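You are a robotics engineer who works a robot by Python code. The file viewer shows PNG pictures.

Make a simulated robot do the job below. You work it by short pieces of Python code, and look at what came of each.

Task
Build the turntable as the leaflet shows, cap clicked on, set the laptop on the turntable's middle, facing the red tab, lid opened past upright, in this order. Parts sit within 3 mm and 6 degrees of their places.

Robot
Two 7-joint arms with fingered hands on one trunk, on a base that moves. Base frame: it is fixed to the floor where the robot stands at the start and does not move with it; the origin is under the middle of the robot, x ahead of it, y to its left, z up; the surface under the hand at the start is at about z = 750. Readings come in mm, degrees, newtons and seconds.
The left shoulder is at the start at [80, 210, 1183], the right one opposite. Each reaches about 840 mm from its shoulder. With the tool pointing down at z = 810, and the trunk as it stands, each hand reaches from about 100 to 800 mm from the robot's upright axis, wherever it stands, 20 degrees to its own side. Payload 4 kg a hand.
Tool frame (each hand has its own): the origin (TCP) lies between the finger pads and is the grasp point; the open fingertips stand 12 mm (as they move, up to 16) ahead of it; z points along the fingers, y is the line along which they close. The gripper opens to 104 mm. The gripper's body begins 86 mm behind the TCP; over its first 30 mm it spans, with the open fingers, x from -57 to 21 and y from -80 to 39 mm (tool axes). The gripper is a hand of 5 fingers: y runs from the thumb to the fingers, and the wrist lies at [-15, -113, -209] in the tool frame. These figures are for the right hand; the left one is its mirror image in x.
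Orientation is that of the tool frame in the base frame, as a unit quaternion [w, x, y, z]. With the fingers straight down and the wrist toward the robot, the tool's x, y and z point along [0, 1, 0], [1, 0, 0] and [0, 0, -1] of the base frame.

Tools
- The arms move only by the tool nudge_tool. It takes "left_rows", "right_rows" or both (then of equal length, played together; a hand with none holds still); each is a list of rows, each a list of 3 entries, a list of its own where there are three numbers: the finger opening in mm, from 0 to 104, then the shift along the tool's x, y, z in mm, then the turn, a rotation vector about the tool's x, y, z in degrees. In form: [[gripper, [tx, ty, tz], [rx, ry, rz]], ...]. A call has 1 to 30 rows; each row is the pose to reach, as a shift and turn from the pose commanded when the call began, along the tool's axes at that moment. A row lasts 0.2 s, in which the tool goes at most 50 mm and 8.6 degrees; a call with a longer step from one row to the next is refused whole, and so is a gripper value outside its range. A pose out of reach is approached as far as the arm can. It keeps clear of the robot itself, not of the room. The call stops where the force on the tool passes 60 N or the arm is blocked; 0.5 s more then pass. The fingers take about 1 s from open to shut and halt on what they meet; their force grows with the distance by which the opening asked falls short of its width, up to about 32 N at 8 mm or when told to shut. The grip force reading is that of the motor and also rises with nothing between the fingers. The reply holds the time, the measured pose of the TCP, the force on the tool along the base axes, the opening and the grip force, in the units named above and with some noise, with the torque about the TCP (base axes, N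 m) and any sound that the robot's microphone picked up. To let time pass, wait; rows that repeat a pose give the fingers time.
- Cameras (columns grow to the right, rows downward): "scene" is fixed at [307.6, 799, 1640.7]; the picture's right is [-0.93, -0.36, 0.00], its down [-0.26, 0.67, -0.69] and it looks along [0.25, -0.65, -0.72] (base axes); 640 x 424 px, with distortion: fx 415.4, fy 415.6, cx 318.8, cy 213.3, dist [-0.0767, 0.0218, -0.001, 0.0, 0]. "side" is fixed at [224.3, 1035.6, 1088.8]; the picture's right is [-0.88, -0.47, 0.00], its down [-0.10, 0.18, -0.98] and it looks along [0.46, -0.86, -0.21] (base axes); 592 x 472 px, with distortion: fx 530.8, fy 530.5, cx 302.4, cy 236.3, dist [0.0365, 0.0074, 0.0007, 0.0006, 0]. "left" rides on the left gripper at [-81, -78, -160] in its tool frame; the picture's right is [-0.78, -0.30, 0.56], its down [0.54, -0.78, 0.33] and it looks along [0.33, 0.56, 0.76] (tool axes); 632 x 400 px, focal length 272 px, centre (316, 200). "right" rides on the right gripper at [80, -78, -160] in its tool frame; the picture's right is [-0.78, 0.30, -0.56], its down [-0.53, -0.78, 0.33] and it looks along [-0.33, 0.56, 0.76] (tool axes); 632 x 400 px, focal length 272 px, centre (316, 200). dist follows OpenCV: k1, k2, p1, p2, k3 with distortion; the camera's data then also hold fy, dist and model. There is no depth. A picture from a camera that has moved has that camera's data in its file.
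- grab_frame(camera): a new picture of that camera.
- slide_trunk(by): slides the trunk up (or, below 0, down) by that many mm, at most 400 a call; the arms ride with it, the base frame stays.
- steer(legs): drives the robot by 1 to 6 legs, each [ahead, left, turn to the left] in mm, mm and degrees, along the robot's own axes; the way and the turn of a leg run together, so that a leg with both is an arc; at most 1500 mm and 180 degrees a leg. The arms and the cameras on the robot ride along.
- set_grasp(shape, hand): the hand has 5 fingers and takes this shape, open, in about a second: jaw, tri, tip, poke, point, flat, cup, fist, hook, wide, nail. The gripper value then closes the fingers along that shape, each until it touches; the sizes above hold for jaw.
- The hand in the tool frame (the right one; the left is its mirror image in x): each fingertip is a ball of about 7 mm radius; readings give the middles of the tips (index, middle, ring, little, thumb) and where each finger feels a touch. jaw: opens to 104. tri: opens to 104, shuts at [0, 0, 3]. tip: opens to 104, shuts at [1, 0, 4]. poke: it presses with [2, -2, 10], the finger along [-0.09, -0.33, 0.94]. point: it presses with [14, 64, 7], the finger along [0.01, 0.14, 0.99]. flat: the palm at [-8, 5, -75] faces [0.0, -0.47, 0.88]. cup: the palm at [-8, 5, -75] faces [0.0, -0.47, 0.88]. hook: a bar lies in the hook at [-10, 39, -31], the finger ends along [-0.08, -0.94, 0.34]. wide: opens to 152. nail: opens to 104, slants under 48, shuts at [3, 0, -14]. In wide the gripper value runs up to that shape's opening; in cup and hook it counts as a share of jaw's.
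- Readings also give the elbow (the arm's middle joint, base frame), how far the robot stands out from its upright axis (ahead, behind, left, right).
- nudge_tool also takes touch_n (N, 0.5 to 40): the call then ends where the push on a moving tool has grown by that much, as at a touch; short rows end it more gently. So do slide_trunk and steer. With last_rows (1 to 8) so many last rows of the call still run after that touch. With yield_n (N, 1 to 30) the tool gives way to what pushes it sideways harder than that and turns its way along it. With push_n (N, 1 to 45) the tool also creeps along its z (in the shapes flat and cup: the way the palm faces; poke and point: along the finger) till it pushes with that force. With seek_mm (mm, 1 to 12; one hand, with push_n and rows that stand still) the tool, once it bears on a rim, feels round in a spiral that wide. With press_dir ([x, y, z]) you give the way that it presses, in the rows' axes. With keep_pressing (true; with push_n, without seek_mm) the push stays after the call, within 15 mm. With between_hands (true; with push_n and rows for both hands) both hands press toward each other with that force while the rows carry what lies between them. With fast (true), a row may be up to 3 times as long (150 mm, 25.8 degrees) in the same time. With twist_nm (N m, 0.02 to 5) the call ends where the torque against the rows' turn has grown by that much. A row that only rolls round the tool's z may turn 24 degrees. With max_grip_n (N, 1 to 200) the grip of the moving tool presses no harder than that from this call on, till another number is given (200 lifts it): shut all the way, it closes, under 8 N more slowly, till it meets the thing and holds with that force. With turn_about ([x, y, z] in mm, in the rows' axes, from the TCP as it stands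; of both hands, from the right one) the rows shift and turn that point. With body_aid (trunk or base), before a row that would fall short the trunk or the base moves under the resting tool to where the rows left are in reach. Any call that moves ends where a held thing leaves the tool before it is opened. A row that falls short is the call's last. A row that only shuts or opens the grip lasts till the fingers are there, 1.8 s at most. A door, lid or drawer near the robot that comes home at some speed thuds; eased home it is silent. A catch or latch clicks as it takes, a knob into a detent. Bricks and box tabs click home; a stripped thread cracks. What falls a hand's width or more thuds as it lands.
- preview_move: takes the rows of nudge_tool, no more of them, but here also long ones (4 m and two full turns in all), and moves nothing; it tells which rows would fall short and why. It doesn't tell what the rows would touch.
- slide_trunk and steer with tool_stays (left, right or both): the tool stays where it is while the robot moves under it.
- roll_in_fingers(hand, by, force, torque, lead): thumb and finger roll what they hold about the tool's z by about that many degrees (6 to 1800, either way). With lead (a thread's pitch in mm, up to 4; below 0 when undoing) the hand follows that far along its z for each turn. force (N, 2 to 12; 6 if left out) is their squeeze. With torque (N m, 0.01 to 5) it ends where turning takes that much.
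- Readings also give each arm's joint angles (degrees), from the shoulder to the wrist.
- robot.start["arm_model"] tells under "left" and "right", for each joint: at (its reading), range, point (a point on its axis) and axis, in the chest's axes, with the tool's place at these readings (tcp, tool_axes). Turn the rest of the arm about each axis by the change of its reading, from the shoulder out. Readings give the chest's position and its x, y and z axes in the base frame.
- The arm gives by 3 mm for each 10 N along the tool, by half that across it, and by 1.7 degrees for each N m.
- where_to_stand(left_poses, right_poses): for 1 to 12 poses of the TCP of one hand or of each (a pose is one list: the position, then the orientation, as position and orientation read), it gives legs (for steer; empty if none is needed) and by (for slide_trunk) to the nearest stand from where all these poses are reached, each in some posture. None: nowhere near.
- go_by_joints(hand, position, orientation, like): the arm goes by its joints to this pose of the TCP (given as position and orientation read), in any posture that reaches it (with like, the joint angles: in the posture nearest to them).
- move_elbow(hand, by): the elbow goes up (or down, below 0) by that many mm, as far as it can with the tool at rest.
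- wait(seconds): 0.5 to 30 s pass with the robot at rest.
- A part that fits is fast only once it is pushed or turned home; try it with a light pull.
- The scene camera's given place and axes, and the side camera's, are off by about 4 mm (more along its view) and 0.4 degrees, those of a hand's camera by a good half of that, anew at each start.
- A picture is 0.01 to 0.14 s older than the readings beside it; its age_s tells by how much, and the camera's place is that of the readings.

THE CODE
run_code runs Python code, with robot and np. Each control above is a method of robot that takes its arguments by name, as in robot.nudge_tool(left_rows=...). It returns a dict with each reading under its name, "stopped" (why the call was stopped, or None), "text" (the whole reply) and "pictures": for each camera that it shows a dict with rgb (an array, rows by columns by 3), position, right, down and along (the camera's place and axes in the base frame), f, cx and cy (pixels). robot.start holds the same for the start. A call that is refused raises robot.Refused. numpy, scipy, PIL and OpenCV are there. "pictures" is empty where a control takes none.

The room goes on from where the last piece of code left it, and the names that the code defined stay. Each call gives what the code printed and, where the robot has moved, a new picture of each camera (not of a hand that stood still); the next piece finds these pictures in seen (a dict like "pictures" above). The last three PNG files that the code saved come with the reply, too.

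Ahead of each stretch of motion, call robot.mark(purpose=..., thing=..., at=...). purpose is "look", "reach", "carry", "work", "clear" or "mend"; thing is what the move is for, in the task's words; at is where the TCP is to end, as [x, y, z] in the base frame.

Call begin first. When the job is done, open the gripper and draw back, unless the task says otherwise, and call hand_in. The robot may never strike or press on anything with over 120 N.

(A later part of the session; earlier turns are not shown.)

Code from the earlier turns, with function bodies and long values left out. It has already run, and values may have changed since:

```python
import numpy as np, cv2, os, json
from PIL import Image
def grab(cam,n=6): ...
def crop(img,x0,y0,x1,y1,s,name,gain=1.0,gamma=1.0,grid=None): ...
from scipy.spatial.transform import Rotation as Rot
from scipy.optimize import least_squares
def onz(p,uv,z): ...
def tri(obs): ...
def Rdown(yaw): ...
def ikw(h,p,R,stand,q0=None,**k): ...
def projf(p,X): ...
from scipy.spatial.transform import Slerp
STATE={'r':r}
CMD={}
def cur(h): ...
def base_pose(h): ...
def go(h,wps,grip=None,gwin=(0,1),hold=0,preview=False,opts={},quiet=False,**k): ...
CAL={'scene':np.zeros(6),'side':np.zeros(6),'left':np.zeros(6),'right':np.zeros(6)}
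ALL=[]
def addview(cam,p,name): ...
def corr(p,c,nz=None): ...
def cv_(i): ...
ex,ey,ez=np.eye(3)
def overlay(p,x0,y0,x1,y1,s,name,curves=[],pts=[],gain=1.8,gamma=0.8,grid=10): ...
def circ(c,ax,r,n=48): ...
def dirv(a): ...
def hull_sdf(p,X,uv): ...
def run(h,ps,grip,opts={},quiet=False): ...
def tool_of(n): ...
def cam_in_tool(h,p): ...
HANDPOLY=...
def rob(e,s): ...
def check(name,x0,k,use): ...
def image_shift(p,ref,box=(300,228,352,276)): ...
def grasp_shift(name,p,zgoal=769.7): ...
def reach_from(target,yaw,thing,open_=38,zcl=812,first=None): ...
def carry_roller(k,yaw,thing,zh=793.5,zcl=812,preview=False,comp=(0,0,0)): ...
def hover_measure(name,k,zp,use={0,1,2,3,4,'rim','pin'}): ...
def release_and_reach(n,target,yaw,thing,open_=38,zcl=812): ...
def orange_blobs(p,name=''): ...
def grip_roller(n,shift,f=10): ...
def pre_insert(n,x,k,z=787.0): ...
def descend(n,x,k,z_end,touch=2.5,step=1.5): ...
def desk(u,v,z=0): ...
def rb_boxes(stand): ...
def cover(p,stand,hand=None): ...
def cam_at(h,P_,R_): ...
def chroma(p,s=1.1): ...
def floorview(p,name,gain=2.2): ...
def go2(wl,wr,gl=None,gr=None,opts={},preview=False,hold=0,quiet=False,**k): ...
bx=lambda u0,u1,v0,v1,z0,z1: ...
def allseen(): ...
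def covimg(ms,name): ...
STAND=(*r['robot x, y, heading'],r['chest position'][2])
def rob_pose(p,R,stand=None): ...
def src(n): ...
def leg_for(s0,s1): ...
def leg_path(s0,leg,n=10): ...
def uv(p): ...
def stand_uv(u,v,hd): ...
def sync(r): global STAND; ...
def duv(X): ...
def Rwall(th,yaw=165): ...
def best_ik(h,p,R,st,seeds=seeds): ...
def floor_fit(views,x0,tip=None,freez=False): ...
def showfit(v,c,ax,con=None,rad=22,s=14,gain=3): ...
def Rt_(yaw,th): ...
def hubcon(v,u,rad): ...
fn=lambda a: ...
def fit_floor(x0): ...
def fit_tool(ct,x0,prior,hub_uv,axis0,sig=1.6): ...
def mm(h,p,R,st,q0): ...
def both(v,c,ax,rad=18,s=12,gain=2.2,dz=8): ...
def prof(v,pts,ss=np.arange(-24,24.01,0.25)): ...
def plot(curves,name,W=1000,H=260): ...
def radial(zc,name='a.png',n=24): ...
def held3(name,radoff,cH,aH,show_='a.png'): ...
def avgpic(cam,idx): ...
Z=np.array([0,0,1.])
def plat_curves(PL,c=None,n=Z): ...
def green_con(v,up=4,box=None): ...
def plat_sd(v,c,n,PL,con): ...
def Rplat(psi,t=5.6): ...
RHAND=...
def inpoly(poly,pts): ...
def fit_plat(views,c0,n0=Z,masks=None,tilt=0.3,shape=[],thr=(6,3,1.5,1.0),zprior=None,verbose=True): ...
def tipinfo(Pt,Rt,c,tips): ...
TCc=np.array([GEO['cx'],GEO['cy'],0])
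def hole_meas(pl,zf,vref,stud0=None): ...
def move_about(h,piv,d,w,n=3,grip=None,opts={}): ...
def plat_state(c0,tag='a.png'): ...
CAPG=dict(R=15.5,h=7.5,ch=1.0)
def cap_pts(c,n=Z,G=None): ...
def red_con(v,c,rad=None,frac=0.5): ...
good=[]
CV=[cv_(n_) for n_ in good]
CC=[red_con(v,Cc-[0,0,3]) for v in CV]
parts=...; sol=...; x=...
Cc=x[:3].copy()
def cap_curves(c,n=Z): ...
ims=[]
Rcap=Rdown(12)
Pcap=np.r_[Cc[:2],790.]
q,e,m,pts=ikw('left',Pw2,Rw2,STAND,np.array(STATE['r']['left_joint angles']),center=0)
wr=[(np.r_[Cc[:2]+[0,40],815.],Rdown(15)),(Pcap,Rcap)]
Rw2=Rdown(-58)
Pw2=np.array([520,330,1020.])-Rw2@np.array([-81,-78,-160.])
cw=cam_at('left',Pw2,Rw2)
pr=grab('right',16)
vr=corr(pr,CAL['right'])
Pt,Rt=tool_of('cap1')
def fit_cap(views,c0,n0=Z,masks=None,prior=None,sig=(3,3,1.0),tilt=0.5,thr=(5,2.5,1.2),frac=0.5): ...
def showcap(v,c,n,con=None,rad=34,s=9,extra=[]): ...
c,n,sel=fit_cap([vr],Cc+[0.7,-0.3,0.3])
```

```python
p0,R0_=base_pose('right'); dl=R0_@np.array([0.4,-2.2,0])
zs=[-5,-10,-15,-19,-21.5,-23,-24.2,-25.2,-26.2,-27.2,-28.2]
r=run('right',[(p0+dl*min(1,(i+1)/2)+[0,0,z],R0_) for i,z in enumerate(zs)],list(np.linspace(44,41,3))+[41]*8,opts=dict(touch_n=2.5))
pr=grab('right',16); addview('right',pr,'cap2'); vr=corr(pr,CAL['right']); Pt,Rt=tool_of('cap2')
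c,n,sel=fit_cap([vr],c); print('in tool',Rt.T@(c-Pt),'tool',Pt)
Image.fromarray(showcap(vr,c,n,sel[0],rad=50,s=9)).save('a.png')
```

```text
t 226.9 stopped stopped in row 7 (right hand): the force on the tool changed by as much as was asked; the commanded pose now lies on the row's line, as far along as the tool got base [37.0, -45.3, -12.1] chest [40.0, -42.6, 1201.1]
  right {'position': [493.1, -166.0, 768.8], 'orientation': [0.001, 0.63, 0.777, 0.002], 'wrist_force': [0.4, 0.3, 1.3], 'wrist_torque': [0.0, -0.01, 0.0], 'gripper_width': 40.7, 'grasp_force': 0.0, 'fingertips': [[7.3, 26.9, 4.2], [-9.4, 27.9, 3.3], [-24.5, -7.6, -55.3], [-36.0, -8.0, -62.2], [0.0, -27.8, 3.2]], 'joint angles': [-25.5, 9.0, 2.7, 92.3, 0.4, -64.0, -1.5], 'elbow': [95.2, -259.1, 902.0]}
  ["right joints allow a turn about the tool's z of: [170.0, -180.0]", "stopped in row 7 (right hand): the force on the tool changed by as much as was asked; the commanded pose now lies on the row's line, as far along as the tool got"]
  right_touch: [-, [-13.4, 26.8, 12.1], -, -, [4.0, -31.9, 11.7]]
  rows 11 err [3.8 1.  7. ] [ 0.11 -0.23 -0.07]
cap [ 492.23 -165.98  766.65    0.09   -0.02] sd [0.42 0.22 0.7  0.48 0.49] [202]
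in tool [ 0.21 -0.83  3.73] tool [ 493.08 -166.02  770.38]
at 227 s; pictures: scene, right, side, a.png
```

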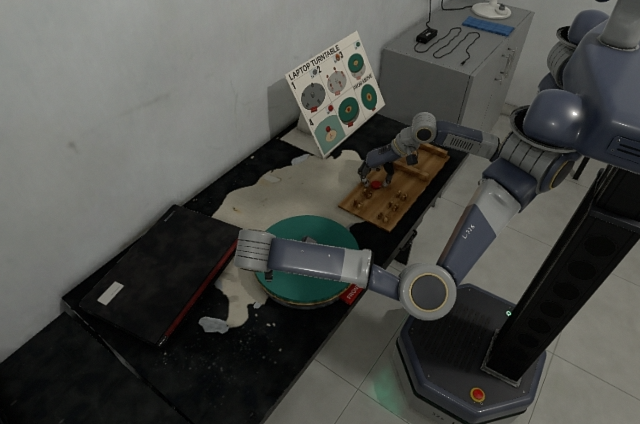

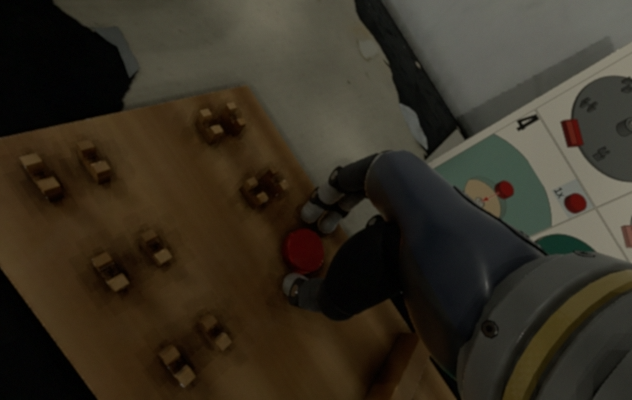

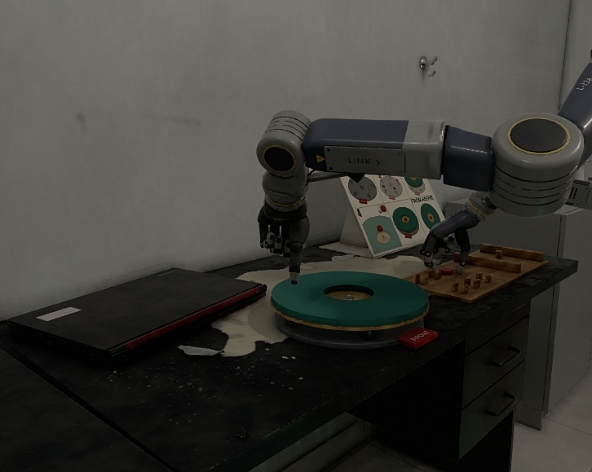

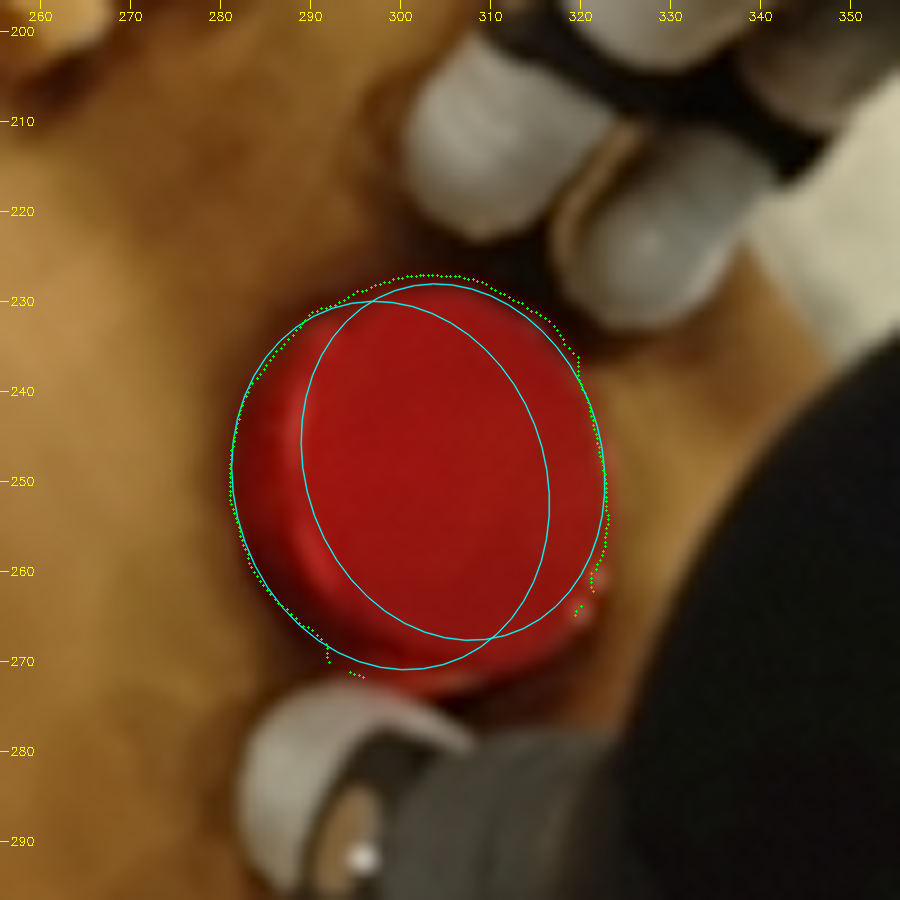

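```python
p0,R0_=cur('right'); CMD['right']=(p0,R0_); p=p0+R0_@np.array([0.5,-1.2,0.5])
r=run('right',[(p,R0_),(p,R0_)],[37,15],opts=dict(max_grip_n=8))
pr=grab('right',12); ct=cam_in_tool('right',pr)
cC,nC,sel=fit_cap([ct],np.array([0,0.5,3.]),-Z,tilt=4); im1=showcap(ct,cC,nC,sel[0],rad=40,s=7)
ok=r['right_gripper_width']>22 and r['right_grasp_force']>4
if ok:
    robot.mark(purpose='carry',thing='cap',at=[580.2,193.,800.])
    r=run('right',[(p+[0,0,z],R0_) for z in (4,11,19,28)],15)
    pr=grab('right',12); ct=cam_in_tool('right',pr)
    cC,nC,sel=fit_cap([ct],cC,nC,tilt=4); im1=np.hstack([im1,showcap(ct,cC,nC,sel[0],rad=40,s=7)])
Image.fromarray(im1).save('a.png')
vs=grab('side',8); crop(vs['rgb'],410,225,490,285,12,'b.png',gain=2.6,gamma=0.75,grid=10);
```

```text
t 227.7 stopped None base [37.0, -45.3, -12.1] chest [40.3, -42.6, 1201.1]
  right {'position': [491.0, -167.3, 768.8], 'orientation': [0.001, 0.63, 0.777, 0.002], 'wrist_force': [0.7, -0.5, 1.7], 'wrist_torque': [0.01, -0.05, -0.02], 'gripper_width': 31.8, 'grasp_force': 8.3, 'fingertips': [[8.8, 22.4, 3.6], [-9.3, 20.8, 2.8], [-25.1, -7.6, -59.3], [-36.0, -6.6, -66.1], [0.1, -18.5, 2.4]], 'joint angles': [-25.5, 8.6, 2.7, 92.6, 0.4, -64.0, -1.4], 'elbow': [96.1, -261.1, 900.6]}
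  ["right joints allow a turn about the tool's z of: [170.0, -180.0]"]
  right_touch: [[8.8, 19.4, 6.3], [-6.2, 16.0, 3.0], -, -, [1.5, -12.8, 2.2]]
  rows 2 err [-0.8 -1.5  0.5] [0. 0. 0.]
cap [ 0.97  1.83  2.05  3.64 -0.71] sd [0.38 0.43 0.83 2.24 2.11] [185]
t 229.5 stopped None base [37.0, -45.3, -12.1] chest [40.2, -42.6, 1201.1]
  right {'position': [490.3, -167.6, 796.5], 'orientation': [0.001, 0.63, 0.777, 0.001], 'wrist_force': [0.3, 0.6, -0.4], 'wrist_torque': [0.02, -0.01, 0.01], 'gripper_width': 27.6, 'grasp_force': 7.9, 'fingertips': [[8.5, 21.3, 3.6], [-9.4, 20.2, 3.1], [-25.6, -4.6, -64.6], [-36.8, -5.8, -69.5], [0.9, -20.0, 2.2]], 'joint angles': [-25.3, 9.8, 2.6, 96.6, 0.4, -69.1, -1.5], 'elbow': [101.6, -261.8, 903.4]}
  ["right joints allow a turn about the tool's z of: [180.0, -190.0]"]
  right_touch: [[6.1, 16.4, 4.2], [-6.5, 15.0, 2.6], -, -, [1.2, -13.9, 3.8]]
  rows 4 err [-1.5 -1.8  0.2] [-0.09  0.07 -0.  ]
cap [ 0.73  0.07  3.55 -0.21  1.96] sd [0.34 0.4  0.78 1.85 2.16] [200]
at 229 s; pictures: scene, right, side, a.png, b.png
```

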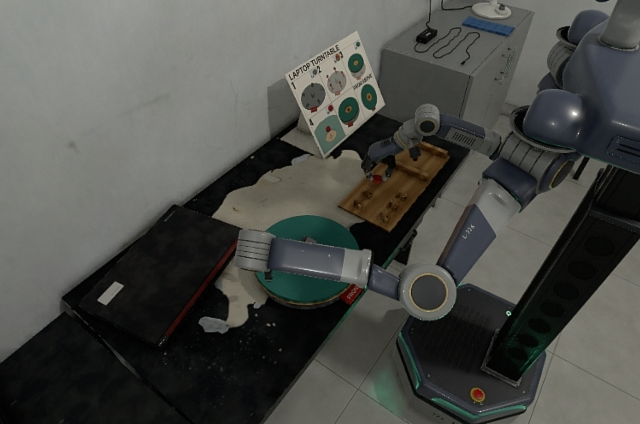

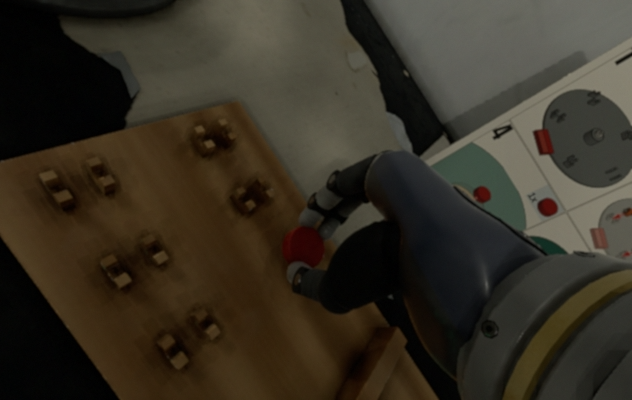

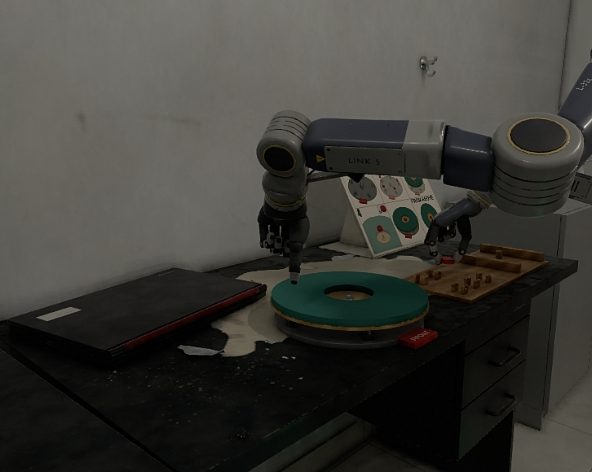

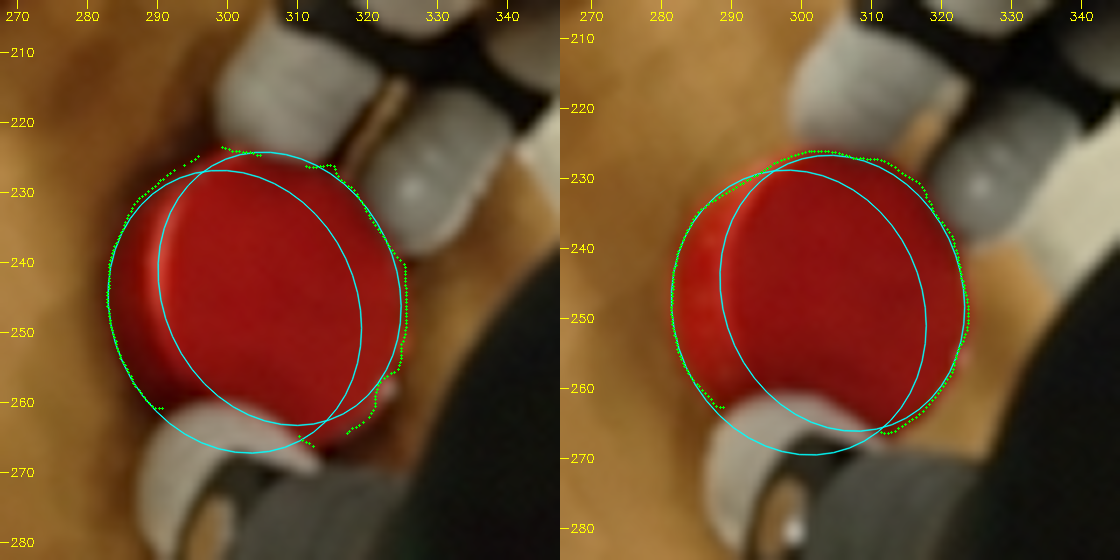

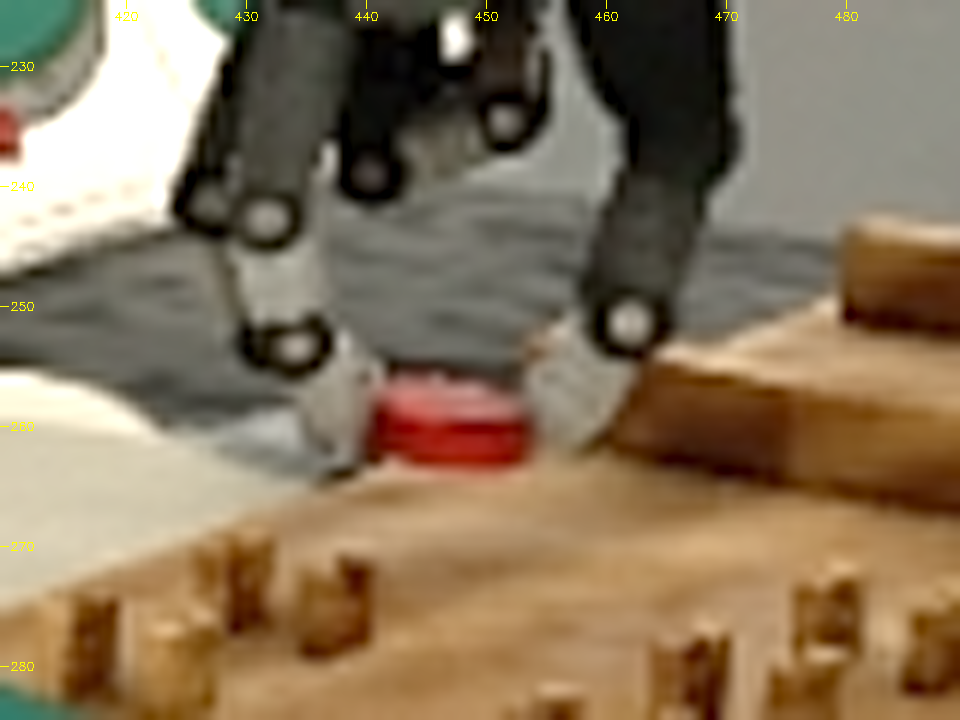

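```python
pl=grab('left',12); addview('left',pl,'wait2'); vl=corr(pl,CAL['left'])
cL,nL,G=fit_plat([vl],TCc+[0,0,796.5],masks=[HANDPOLY],tilt=0.15)
print('platter seen by left',cL-(TCc+[0,0,796.5]))
CMD['right']=cur('right'); p0=cur('right')[0]
Rh=Rdown(25); Ph=TCc+[0,0,809]-Rh@cC
wps=[(p0+[4,15,22],Rdown(13)),(p0+(Ph-p0)*0.35+[0,0,30],Rdown(16)),(Ph+(p0-Ph)*0.1+[0,0,16],Rdown(24)),(Ph,Rh)]
go('right',wps,preview=True,step=36)
robot.mark(purpose='carry',thing='cap',at=[float(Ph[0]),float(Ph[1]),801.])
r=go('right',wps,step=36,hold=1)
overlay(vl,395,120,460,175,14,'c.png',[circ(cL+[0,0,z-796.5],Z,rr) for z,rr in ((786.5,9.7),(791,3.3))],gain=2.4)
```

```text
plat [580.99 192.56 796.85  -0.28   0.18] sd [0.1  0.08 0.17 0.08 0.09] [(339, 67)] mad [np.float64(0.15)]
platter seen by left [ 0.82 -0.44  0.35]
13 every row is in reach
right fingertips at the last pose, as now bent (base frame): [[595.0, 209.0, 809.0], [601.0, 193.0, 810.0], [586.0, 169.0, 878.0], [590.0, 157.0, 883.0], [561.0, 185.0, 810.0]]
t 232.9 stopped stopped in row 14 (right hand): the held thing left the tool; the commanded pose is now the measured one base [37.0, -45.3, -12.1] chest [38.6, -42.8, 1199.7]
  right {'position': [579.2, 194.3, 813.3], 'orientation': [0.002, 0.537, 0.844, 0.0], 'wrist_force': [-0.8, -1.6, 2.0], 'wrist_torque': [0.0, 0.06, 0.02], 'gripper_width': 17.3, 'grasp_force': 7.6, 'fingertips': [[7.9, 10.9, 2.5], [-8.7, 10.9, 1.6], [-24.9, -6.9, -61.1], [-34.9, -8.7, -65.1], [1.8, -8.1, 1.3]], 'joint angles': [-56.0, 71.2, -9.9, 3.3, -8.8, -40.4, 29.9], 'elbow': [272.8, -77.7, 1085.7]}
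  ["right joints allow a turn about the tool's z of: [0.0, -20.0]", 'stopped in row 14 (right hand): the held thing left the tool; the commanded pose is now the measured one']
  right_touch: [-, -, -, -, [-2.6, -9.9, 9.9]]
  rows 14 err [-1.2  2.   0.8] [-0.12 -0.19  0.07]
at 233 s; pictures: scene, right, side, c.png
```

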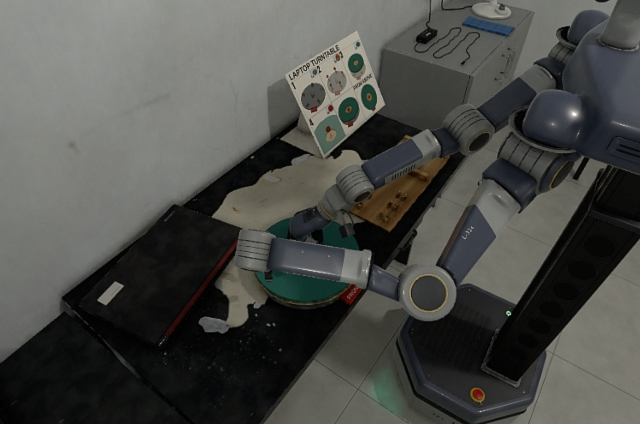

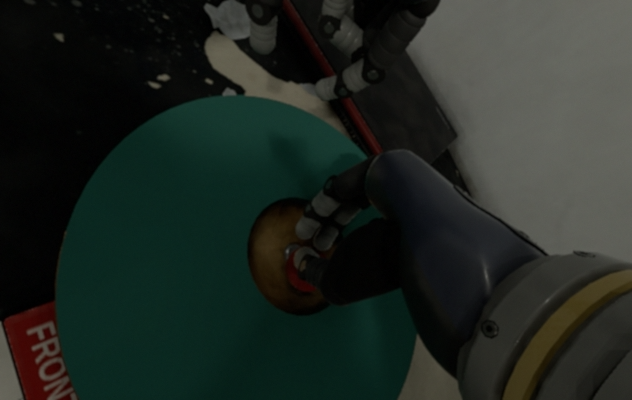

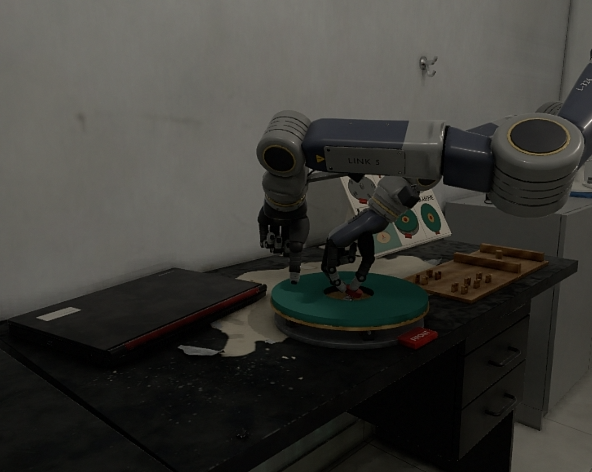

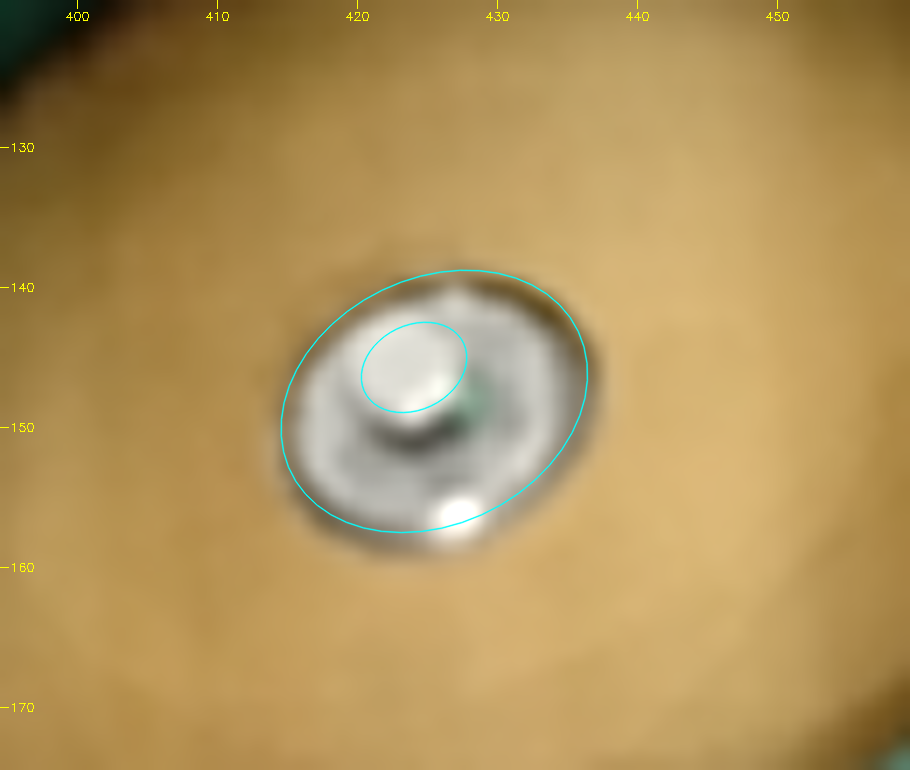

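```python
pl=grab('left',16); vl2=dict(vl); vl2['rgb']=pl['rgb']; pr=grab('right',16); vr=corr(pr,CAL['right']); vs=corr(grab('side',16),CAL['side'])
overlay(vl2,365,70,495,200,7,'a.png',[circ(cL+[0,0,z-796.5],Z,rr) for z,rr in ((786.5,9.7),(791,3.3))],gain=2.6)
crop(pr['rgb'],235,185,355,325,7,'b.png',gain=3,gamma=0.75,grid=10)
crop(vs['rgb'],315,260,385,310,14,'c.png',gain=2.6,gamma=0.75,grid=10);
```

```text
at 233 s; pictures: a.png, b.png, c.png
```

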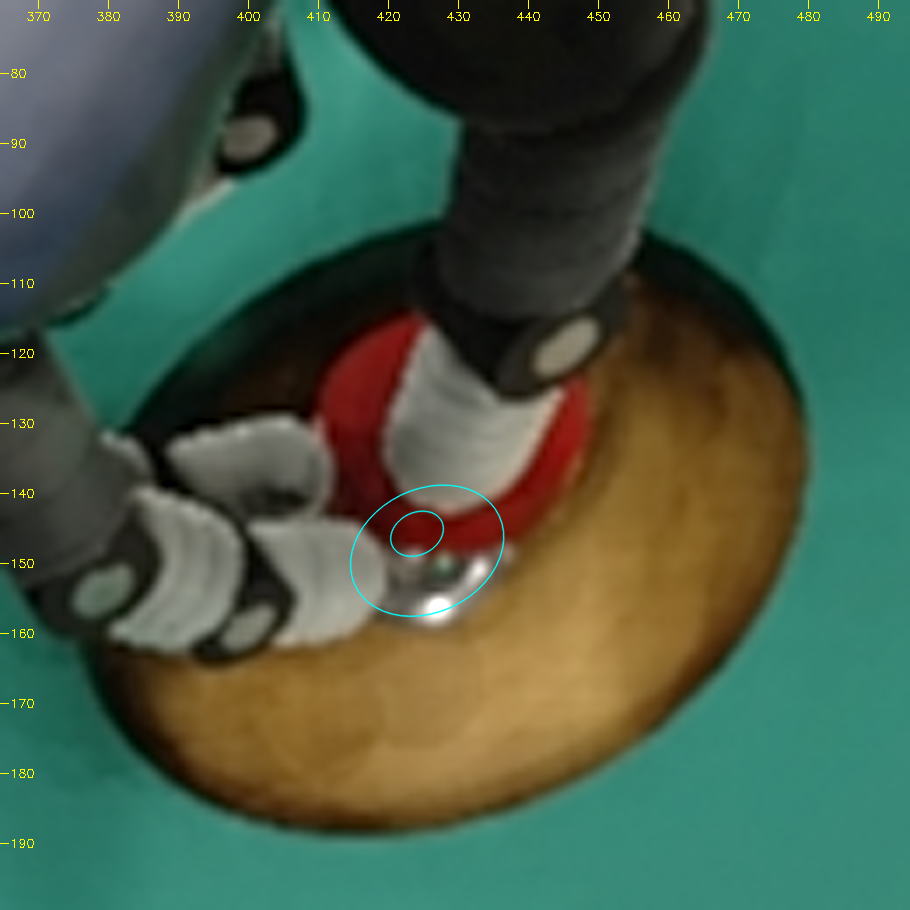

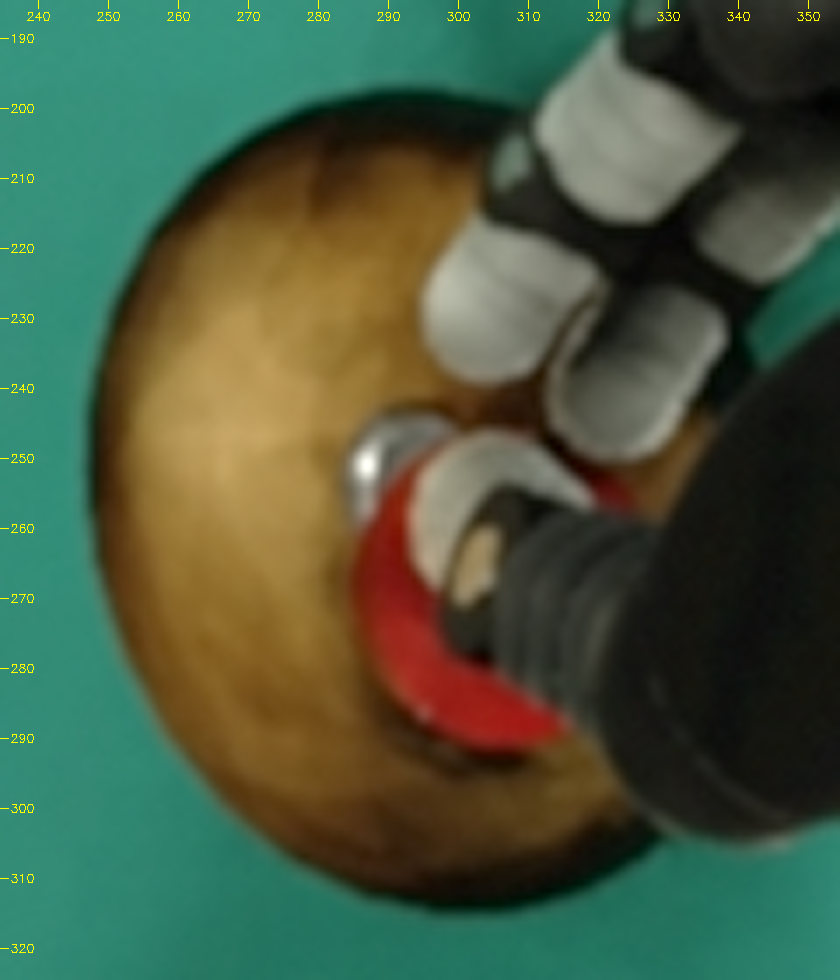

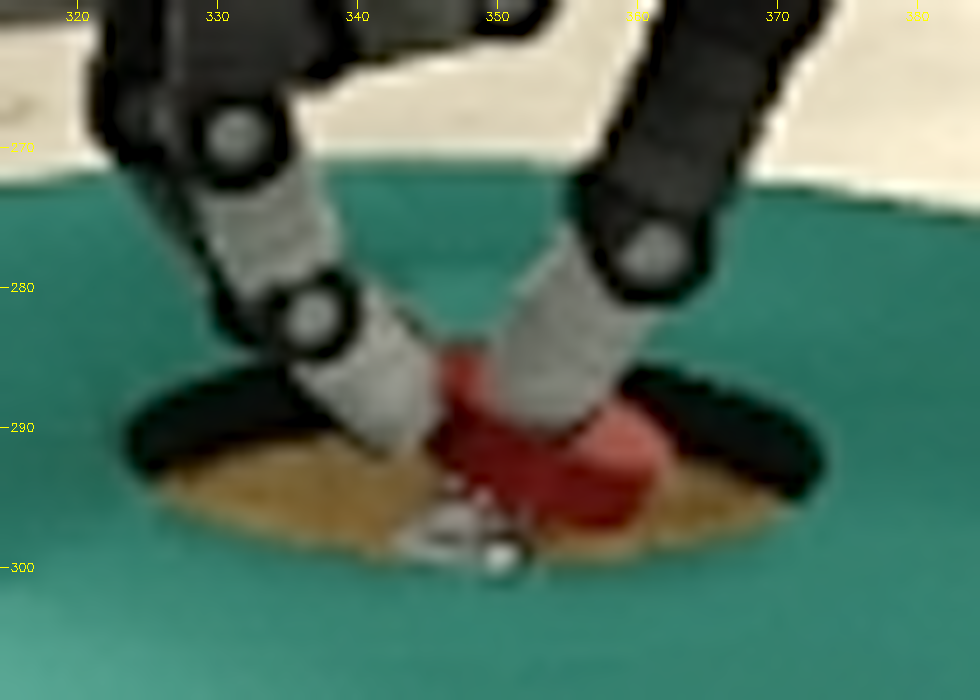

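```python
CMD.pop('right',None); p0,R0_=cur('right')
robot.mark(purpose='mend',thing='cap',at=[float(p0[0]-8),float(p0[1]-4),float(p0[2]+32)])
ps=[(p0+[0,0,2],R0_),(p0+[0,0,6],R0_),(p0+[-1,-0.5,14],R0_),(p0+[-4,-2,24],R0_),(p0+[-8,-4,32],R0_)]
r=run('right',ps,[17,17,22,32,42])
pl=grab('left',16); vl2=dict(vl); vl2['rgb']=pl['rgb']; pr=grab('right',16); vr=corr(pr,CAL['right']); vs=corr(grab('side',16),CAL['side'])
overlay(vl2,365,70,495,200,7,'a.png',[circ(cL+[0,0,z-796.5],Z,rr) for z,rr in ((786.5,9.7),(791,3.3))],gain=2.6)
crop(pr['rgb'],215,185,335,325,7,'b.png',gain=3,gamma=0.75,grid=10)
crop(vs['rgb'],315,260,385,310,14,'c.png',gain=2.6,gamma=0.75,grid=10);
```

```text
t 235.2 stopped None base [37.0, -45.3, -12.1] chest [39.1, -42.7, 1199.7]
  right {'position': [571.4, 189.3, 845.7], 'orientation': [0.002, 0.537, 0.844, 0.0], 'wrist_force': [0.6, -0.5, -0.4], 'wrist_torque': [-0.01, -0.03, 0.02], 'gripper_width': 41.0, 'grasp_force': 0.0, 'fingertips': [[7.9, 27.9, 4.0], [-9.4, 27.8, 4.3], [-25.3, -6.7, -55.8], [-36.1, -7.0, -61.8], [0.0, -28.9, 3.5]], 'joint angles': [-54.6, 63.9, -9.2, 23.5, -7.9, -53.0, 27.0], 'elbow': [265.8, -93.7, 1051.9]}
  ["right joints allow a turn about the tool's z of: [20.0, -40.0]"]
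  rows 5 err [ 0.2 -1.   0.4] [0. 0. 0.]
at 235 s; pictures: scene, right, side, a.png, b.png, c.png
```

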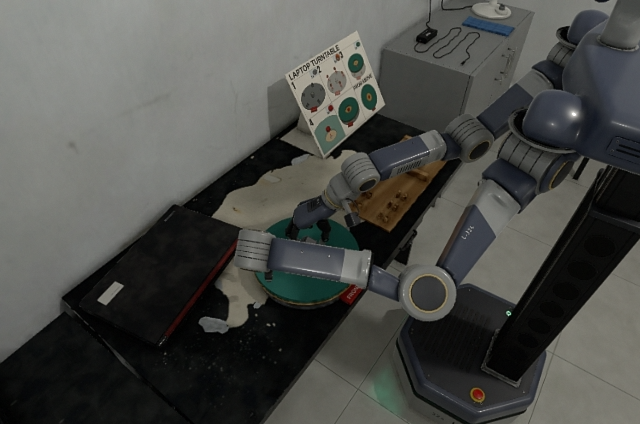

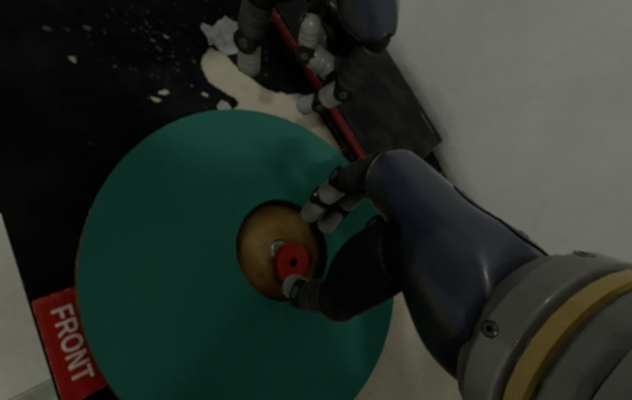

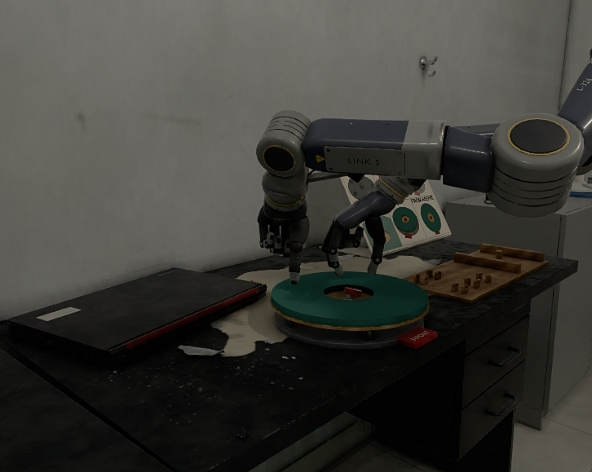

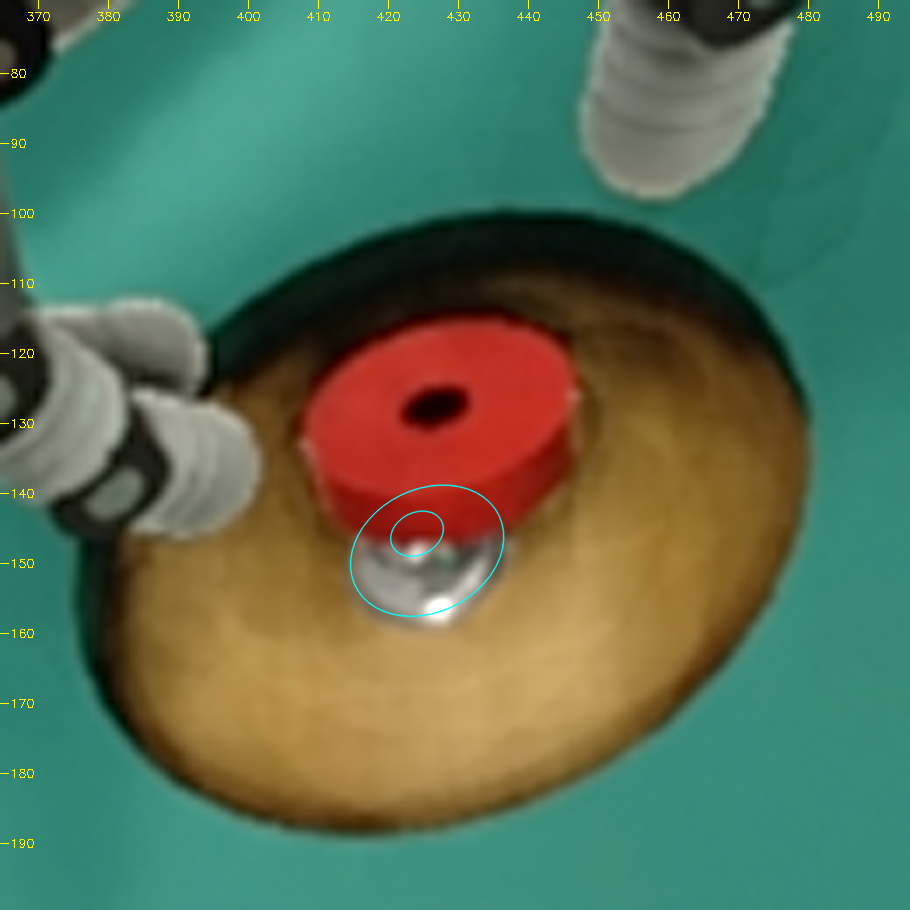

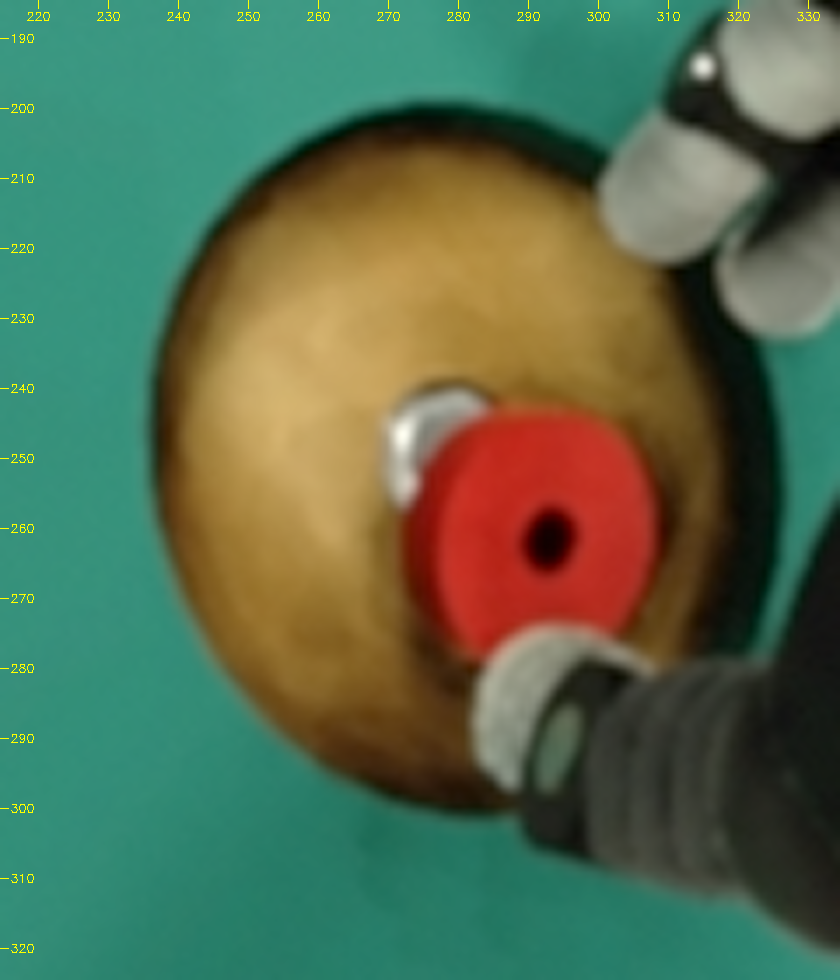

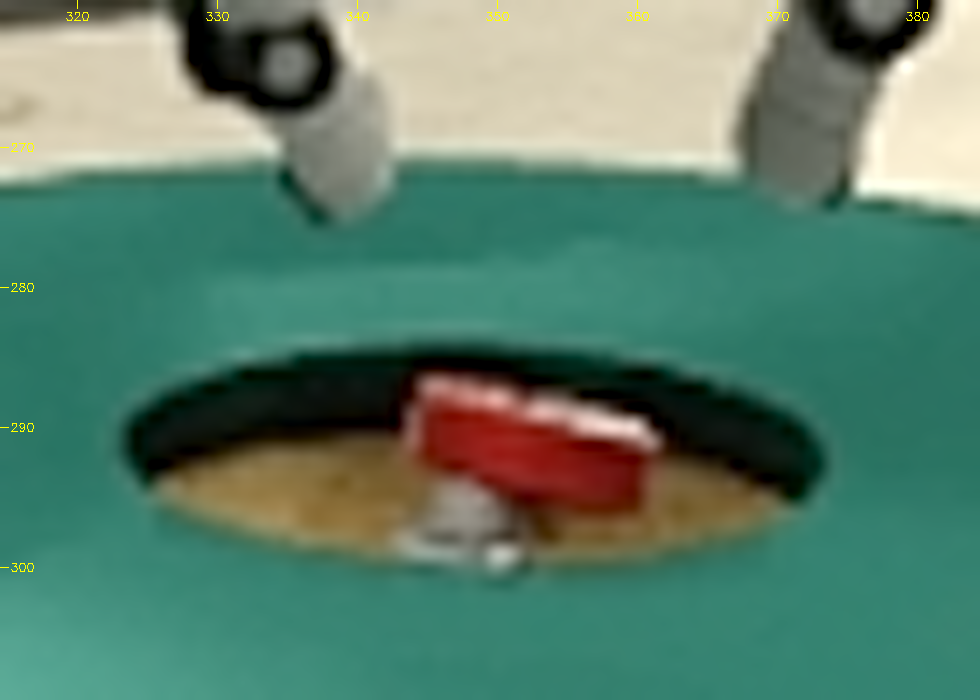

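```python
addview('right',pr,'cap3'); vr=corr(pr,CAL['right'])
cR,nR,G=fit_plat([vr],TCc+[0,0,796.5],masks=[RHAND],tilt=0.15)
def shifted(v,d): w=dict(v); w['position']=np.array(v['position'])-d; return w
Cplat=np.array([580.0,193.0,796.5])
vL=shifted(vl2,cL-Cplat); vR=shifted(vr,cR-Cplat)
X,res_=tri([(vL,(426.8,127.6)),(vR,(292.8,261.6))]); print('hole mouth',X,res_, 'side',projf(vs,X))
d=X-Cplat; d[2]=0; d/=np.linalg.norm(d); n0=Z*np.cos(0.28)+d*np.sin(0.28)
cU,nU,sel=fit_cap([vL,vR,vs],X,n0,masks=[None,RHAND,None],sig=(1,1,1),tilt=5)
print('tilt',np.degrees(np.arccos(nU[2])),'toward',np.degrees(np.arctan2(nU[1],nU[0])),'middle',cU-nU*CAPG['h']/2)
Image.fromarray(np.hstack([showcap(v,cU,nU,s_,rad=26,s=8) for v,s_ in zip((vL,vR,vs),sel)])).save('a.png')
vs=corr(grab('side',16),CAL['side']); vc=corr(grab('scene',16),CAL['scene'])
crop(vs['rgb'],0,255,290,375,4,'b.png',gain=3.5,gamma=0.7,grid=20)
crop(vc['rgb'],55,190,265,360,5,'c.png',gain=3.5,gamma=0.7,grid=20);
```

```text
plat [582.49 193.43 796.75  -0.17   0.1 ] sd [0.08 0.15 0.18 0.11 0.11] [(268, 53)] mad [np.float64(0.3)]
hole mouth [576.42 179.25 798.57] [array([-0., -0.]), array([-0.,  0.])] side [[353.17 289.34]]
cap [576.06 179.68 800.48   6.95  -9.78] sd [0.23 0.17 0.3  1.79 1.24] [189, 185, 29]
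tilt 12.407296529360732 toward -152.04442426437802 middle [576.99 180.17 795.7 ]
at 235 s; pictures: a.png, b.png, c.png
```

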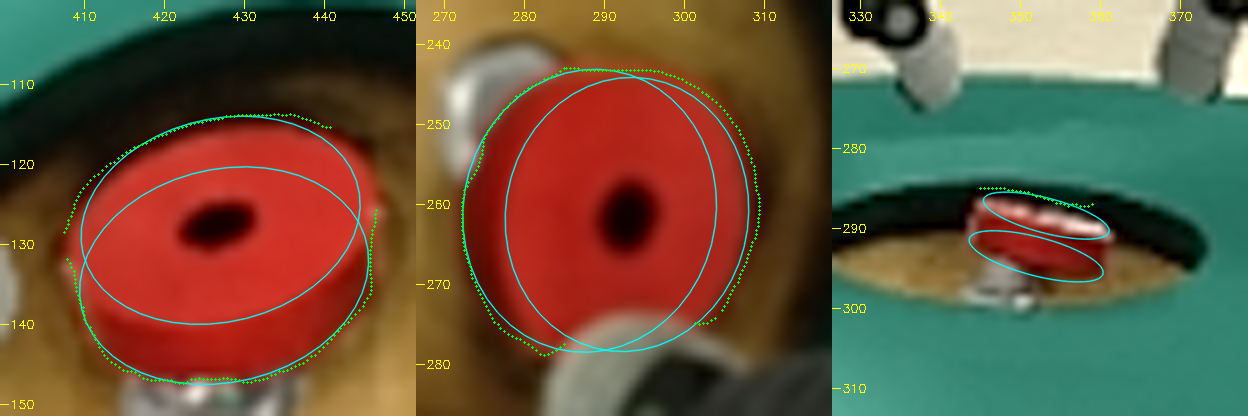

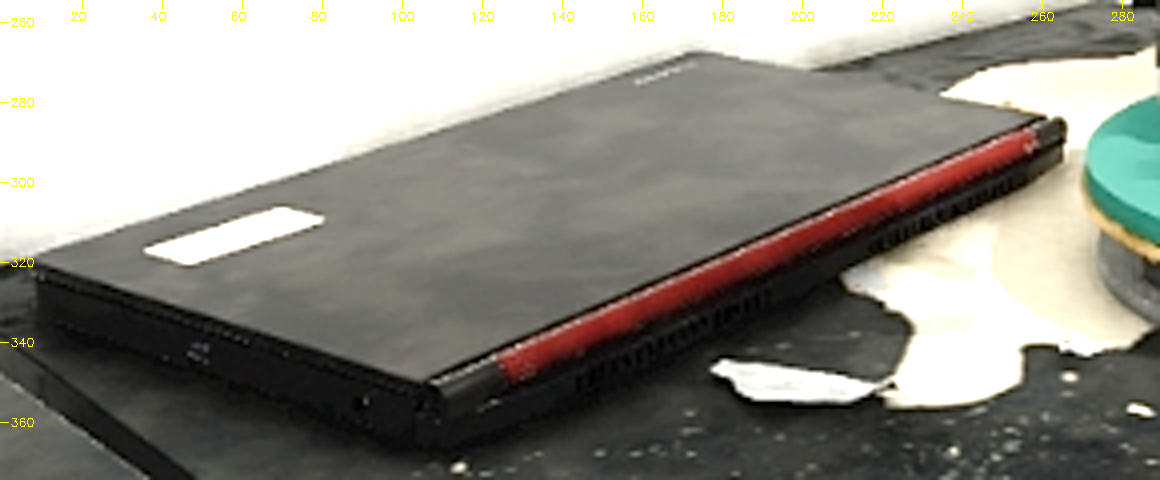

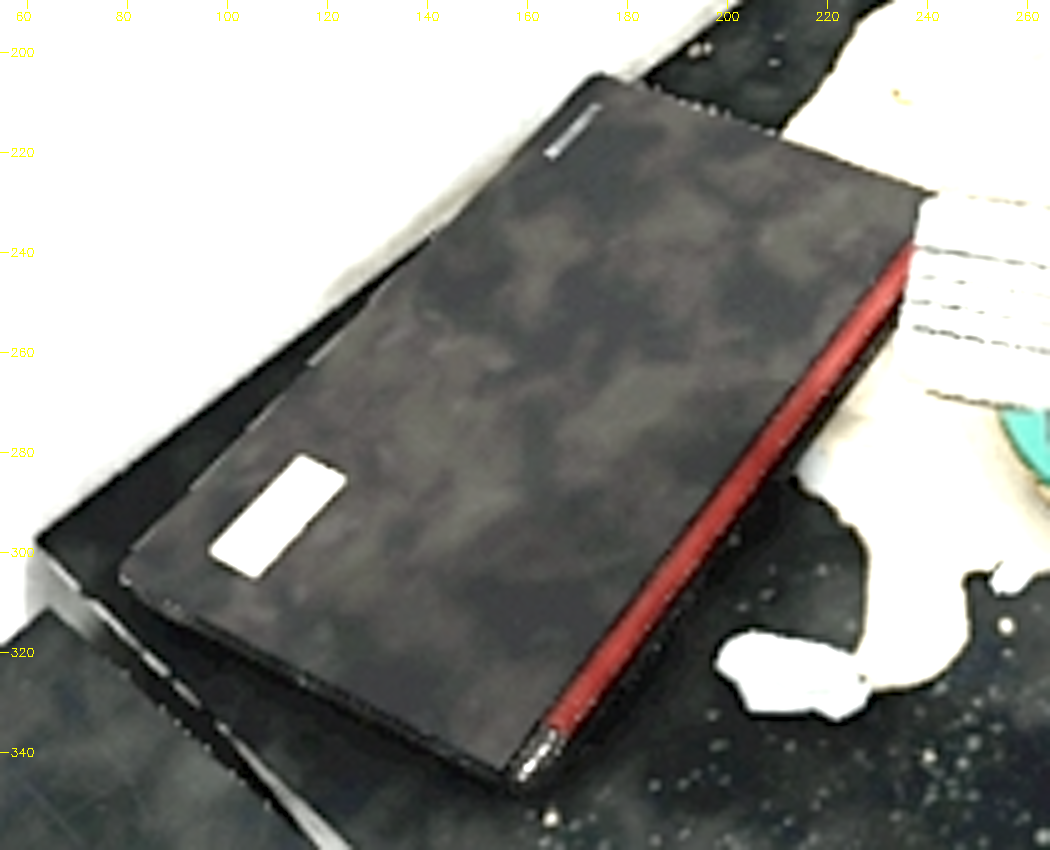

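```python
pts={'farR':((173,267.2),(173.3,203.3)),'farL':((6,318.6),(77.6,304.6)),'nearL':((106,350.6),(155.6,343.6)),'nearR':((261,283.6),(244,228.6)),'stk1':((34.5,317.2),(96,299.8)),'stk2':((80.8,309.2),(124.2,285.2))}
LP={}
for k,(a,b) in pts.items():
    X,rs=tri([(vs,a),(vc,b)]); LP[k]=X; print(k,X.round(1),uv(X).round(0),rs)
print('long',np.linalg.norm(LP['farL']-LP['farR']),np.linalg.norm(LP['nearL']-LP['nearR']),'short',np.linalg.norm(LP['farL']-LP['nearL']),np.linalg.norm(LP['farR']-LP['nearR']))
for q in [(109,366.5),(265,296.5),(9,334)]: print(onz(vs,q,748))
for a in ALL:
    if a['cam'] in ('scene','side'): continue
    v=corr(a['p'],CAL[a['cam']]); X=(LP['nearR']+LP['farR'])/2; d=(X-v['position'])@v['along']; u=projf(v,X)[0]
    if d>0 and 0<u[0]<632 and 0<u[1]<400 and d<520: print(a['name'],u.round(0),round(d),end='; ')
```

```text
farR [1030.9  142.4  773.1] [959. 404.] [array([0.4, 0. ]), array([-0.3,  0. ])]
farL [1046.3  525.5  776. ] [875. 778.] [array([-0.4, -0. ]), array([ 0.3, -0.1])]
nearL [806.4 536.9 773.2] [640. 727.] [array([-0.3, -0. ]), array([ 0.2, -0. ])]
nearR [785.1 156.5 773.2] [718. 354.] [array([1.1, 0.1]), array([-0.8,  0.1])]
stk1 [1014.7  497.1  774.2] [851. 743.] [array([0., 0.]), array([-0.,  0.])]
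stk2 [976.4 436.4 775.1] [830. 674.] [array([0.6, 0. ]), array([-0.4,  0.1])]
long 383.45807815529287 380.9527421768512 short 240.24416302668598 246.204197426702
[[805.35 534.13 748.  ]]
[[776.75 159.28 748.  ]]
[[1046.72  522.52  748.  ]]
L10 [246.  78.] 387; L11 [234.  70.] 369; L12b [235.  69.] 371; L16 [103. 287.] 434; L17 [ 91. 288.] 419; L20 [239.  74.] 403; L21 [236.  74.] 402; L22 [230.  69.] 393; L23 [226.  67.] 389; wait1 [266. 155.] 425; plH [267. 155.] 426; wait2 [229. 158.] 465; cap3 [419. 160.] 472;
at 235 s; pictures: none, as the robot has not moved
```

```python
S2=(150,230,-10,1200)
def Rfrom(y,z):
    z=np.array(z,float); z/=np.linalg.norm(z); y=np.array(y,float); y=y-z*(y@z); y/=np.linalg.norm(y); return np.c_[np.cross(y,z),y,z]
qR=np.array([0,10,0,100,0,-70,0.]); qL=np.array([10,20,-10,100,10,-75,0.])
def chain(h,poses,st,q0,n=5):
    q=q0; out=[]; prev=None
    for p,R in poses:
        if prev is not None:
            sl=Slerp([0,1],Rot.from_matrix([prev[1],R]))
            for f in np.arange(1,n)/n: q,e,m,pts=ikw(h,prev[0]+(p-prev[0])*f,sl(f).as_matrix(),st,q,iters=25,center=0.1)
        q,e,m,pts=ikw(h,p,R,st,q,iters=60,center=0.1); prev=(p,R); print('  ',h,q.round(0),'e',round(e,1),'marg',m.min().round(0),'elbow',pts[3].round(0),'wrist',pts[5].round(0))
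    return q
Ph=np.array([580,193,880.]); f=dirv(-10); l=dirv(80)
for phR,phL in ((0,90),(90,0)):
    print(phR,phL)
    RR=Rfrom(f*np.cos(np.radians(phR))-Z*np.sin(np.radians(phR)),l); RL=Rfrom(f*np.cos(np.radians(phL))-Z*np.sin(np.radians(phL)),-l)
    print('  turns',np.degrees(Rot.from_matrix(RR@Rt_(-20,19).T).magnitude()).round(0),np.degrees(Rot.from_matrix(RL@Rdown(-58).T).magnitude()).round(0))
    chain('right',[(np.array([577,180,799.]),Rt_(-20,19)),(Ph,RR)],S2,qR)
    chain('left',[(np.array([630,306,860.]),Rdown(-58)),(Ph,RL),(np.array([580,193,800.]),Rdown(-45))],S2,qL)
```

```text
0 90
  turns 72.0 151.0
   right [-22.   4. -16. 100. -16. -67.  56.] e 0.0 marg 47.0 elbow [191.   4. 900.] wrist [442. 141. 992.]
   right [ -8.  -7.  -1.  85. 102. -45. -16.] e 0.0 marg 59.0 elbow [134.  12. 905.] wrist [432.   7. 865.]
   left [ 24.  17. -20. 102.  34. -92. -42.] e 0.0 marg 23.0 elbow [331. 448. 909.] wrist [ 583.  410. 1069.]
   left [ 33.  16. -34.  89.  62. -97. 101.] e 0.0 marg 18.0 elbow [319. 460. 907.] wrist [602. 402. 993.]
   left [ 51.  23. -87. 103.  19. -66.   7.] e 0.0 marg 44.0 elbow [338. 515. 924.] wrist [ 510.  284. 1009.]
90 0
  turns 105.0 100.0
   right [-22.   4. -16. 100. -16. -67.  56.] e 0.0 marg 47.0 elbow [191.   4. 900.] wrist [442. 141. 992.]
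   right [ -5.  14.  -2.  89.  53. -93. 105.] e 0.0 marg 22.0 elbow [242.   5. 904.] wrist [529. -10. 993.]
   left [ 24.  17. -20. 102.  34. -92. -42.] e 0.0 marg 23.0 elbow [331. 448. 909.] wrist [ 583.  410. 1069.]
   left [ 26.  -7. -15.  85.  94. -65. -13.] e 0.0 marg 50.0 elbow [207. 413. 905.] wrist [505. 419. 865.]
   left [  8.   5. -30. 103.  11. -71. -13.] e 0.0 marg 44.0 elbow [273. 433. 900.] wrist [ 510.  284. 1009.]
at 235 s; pictures: none, as the robot has not moved
```

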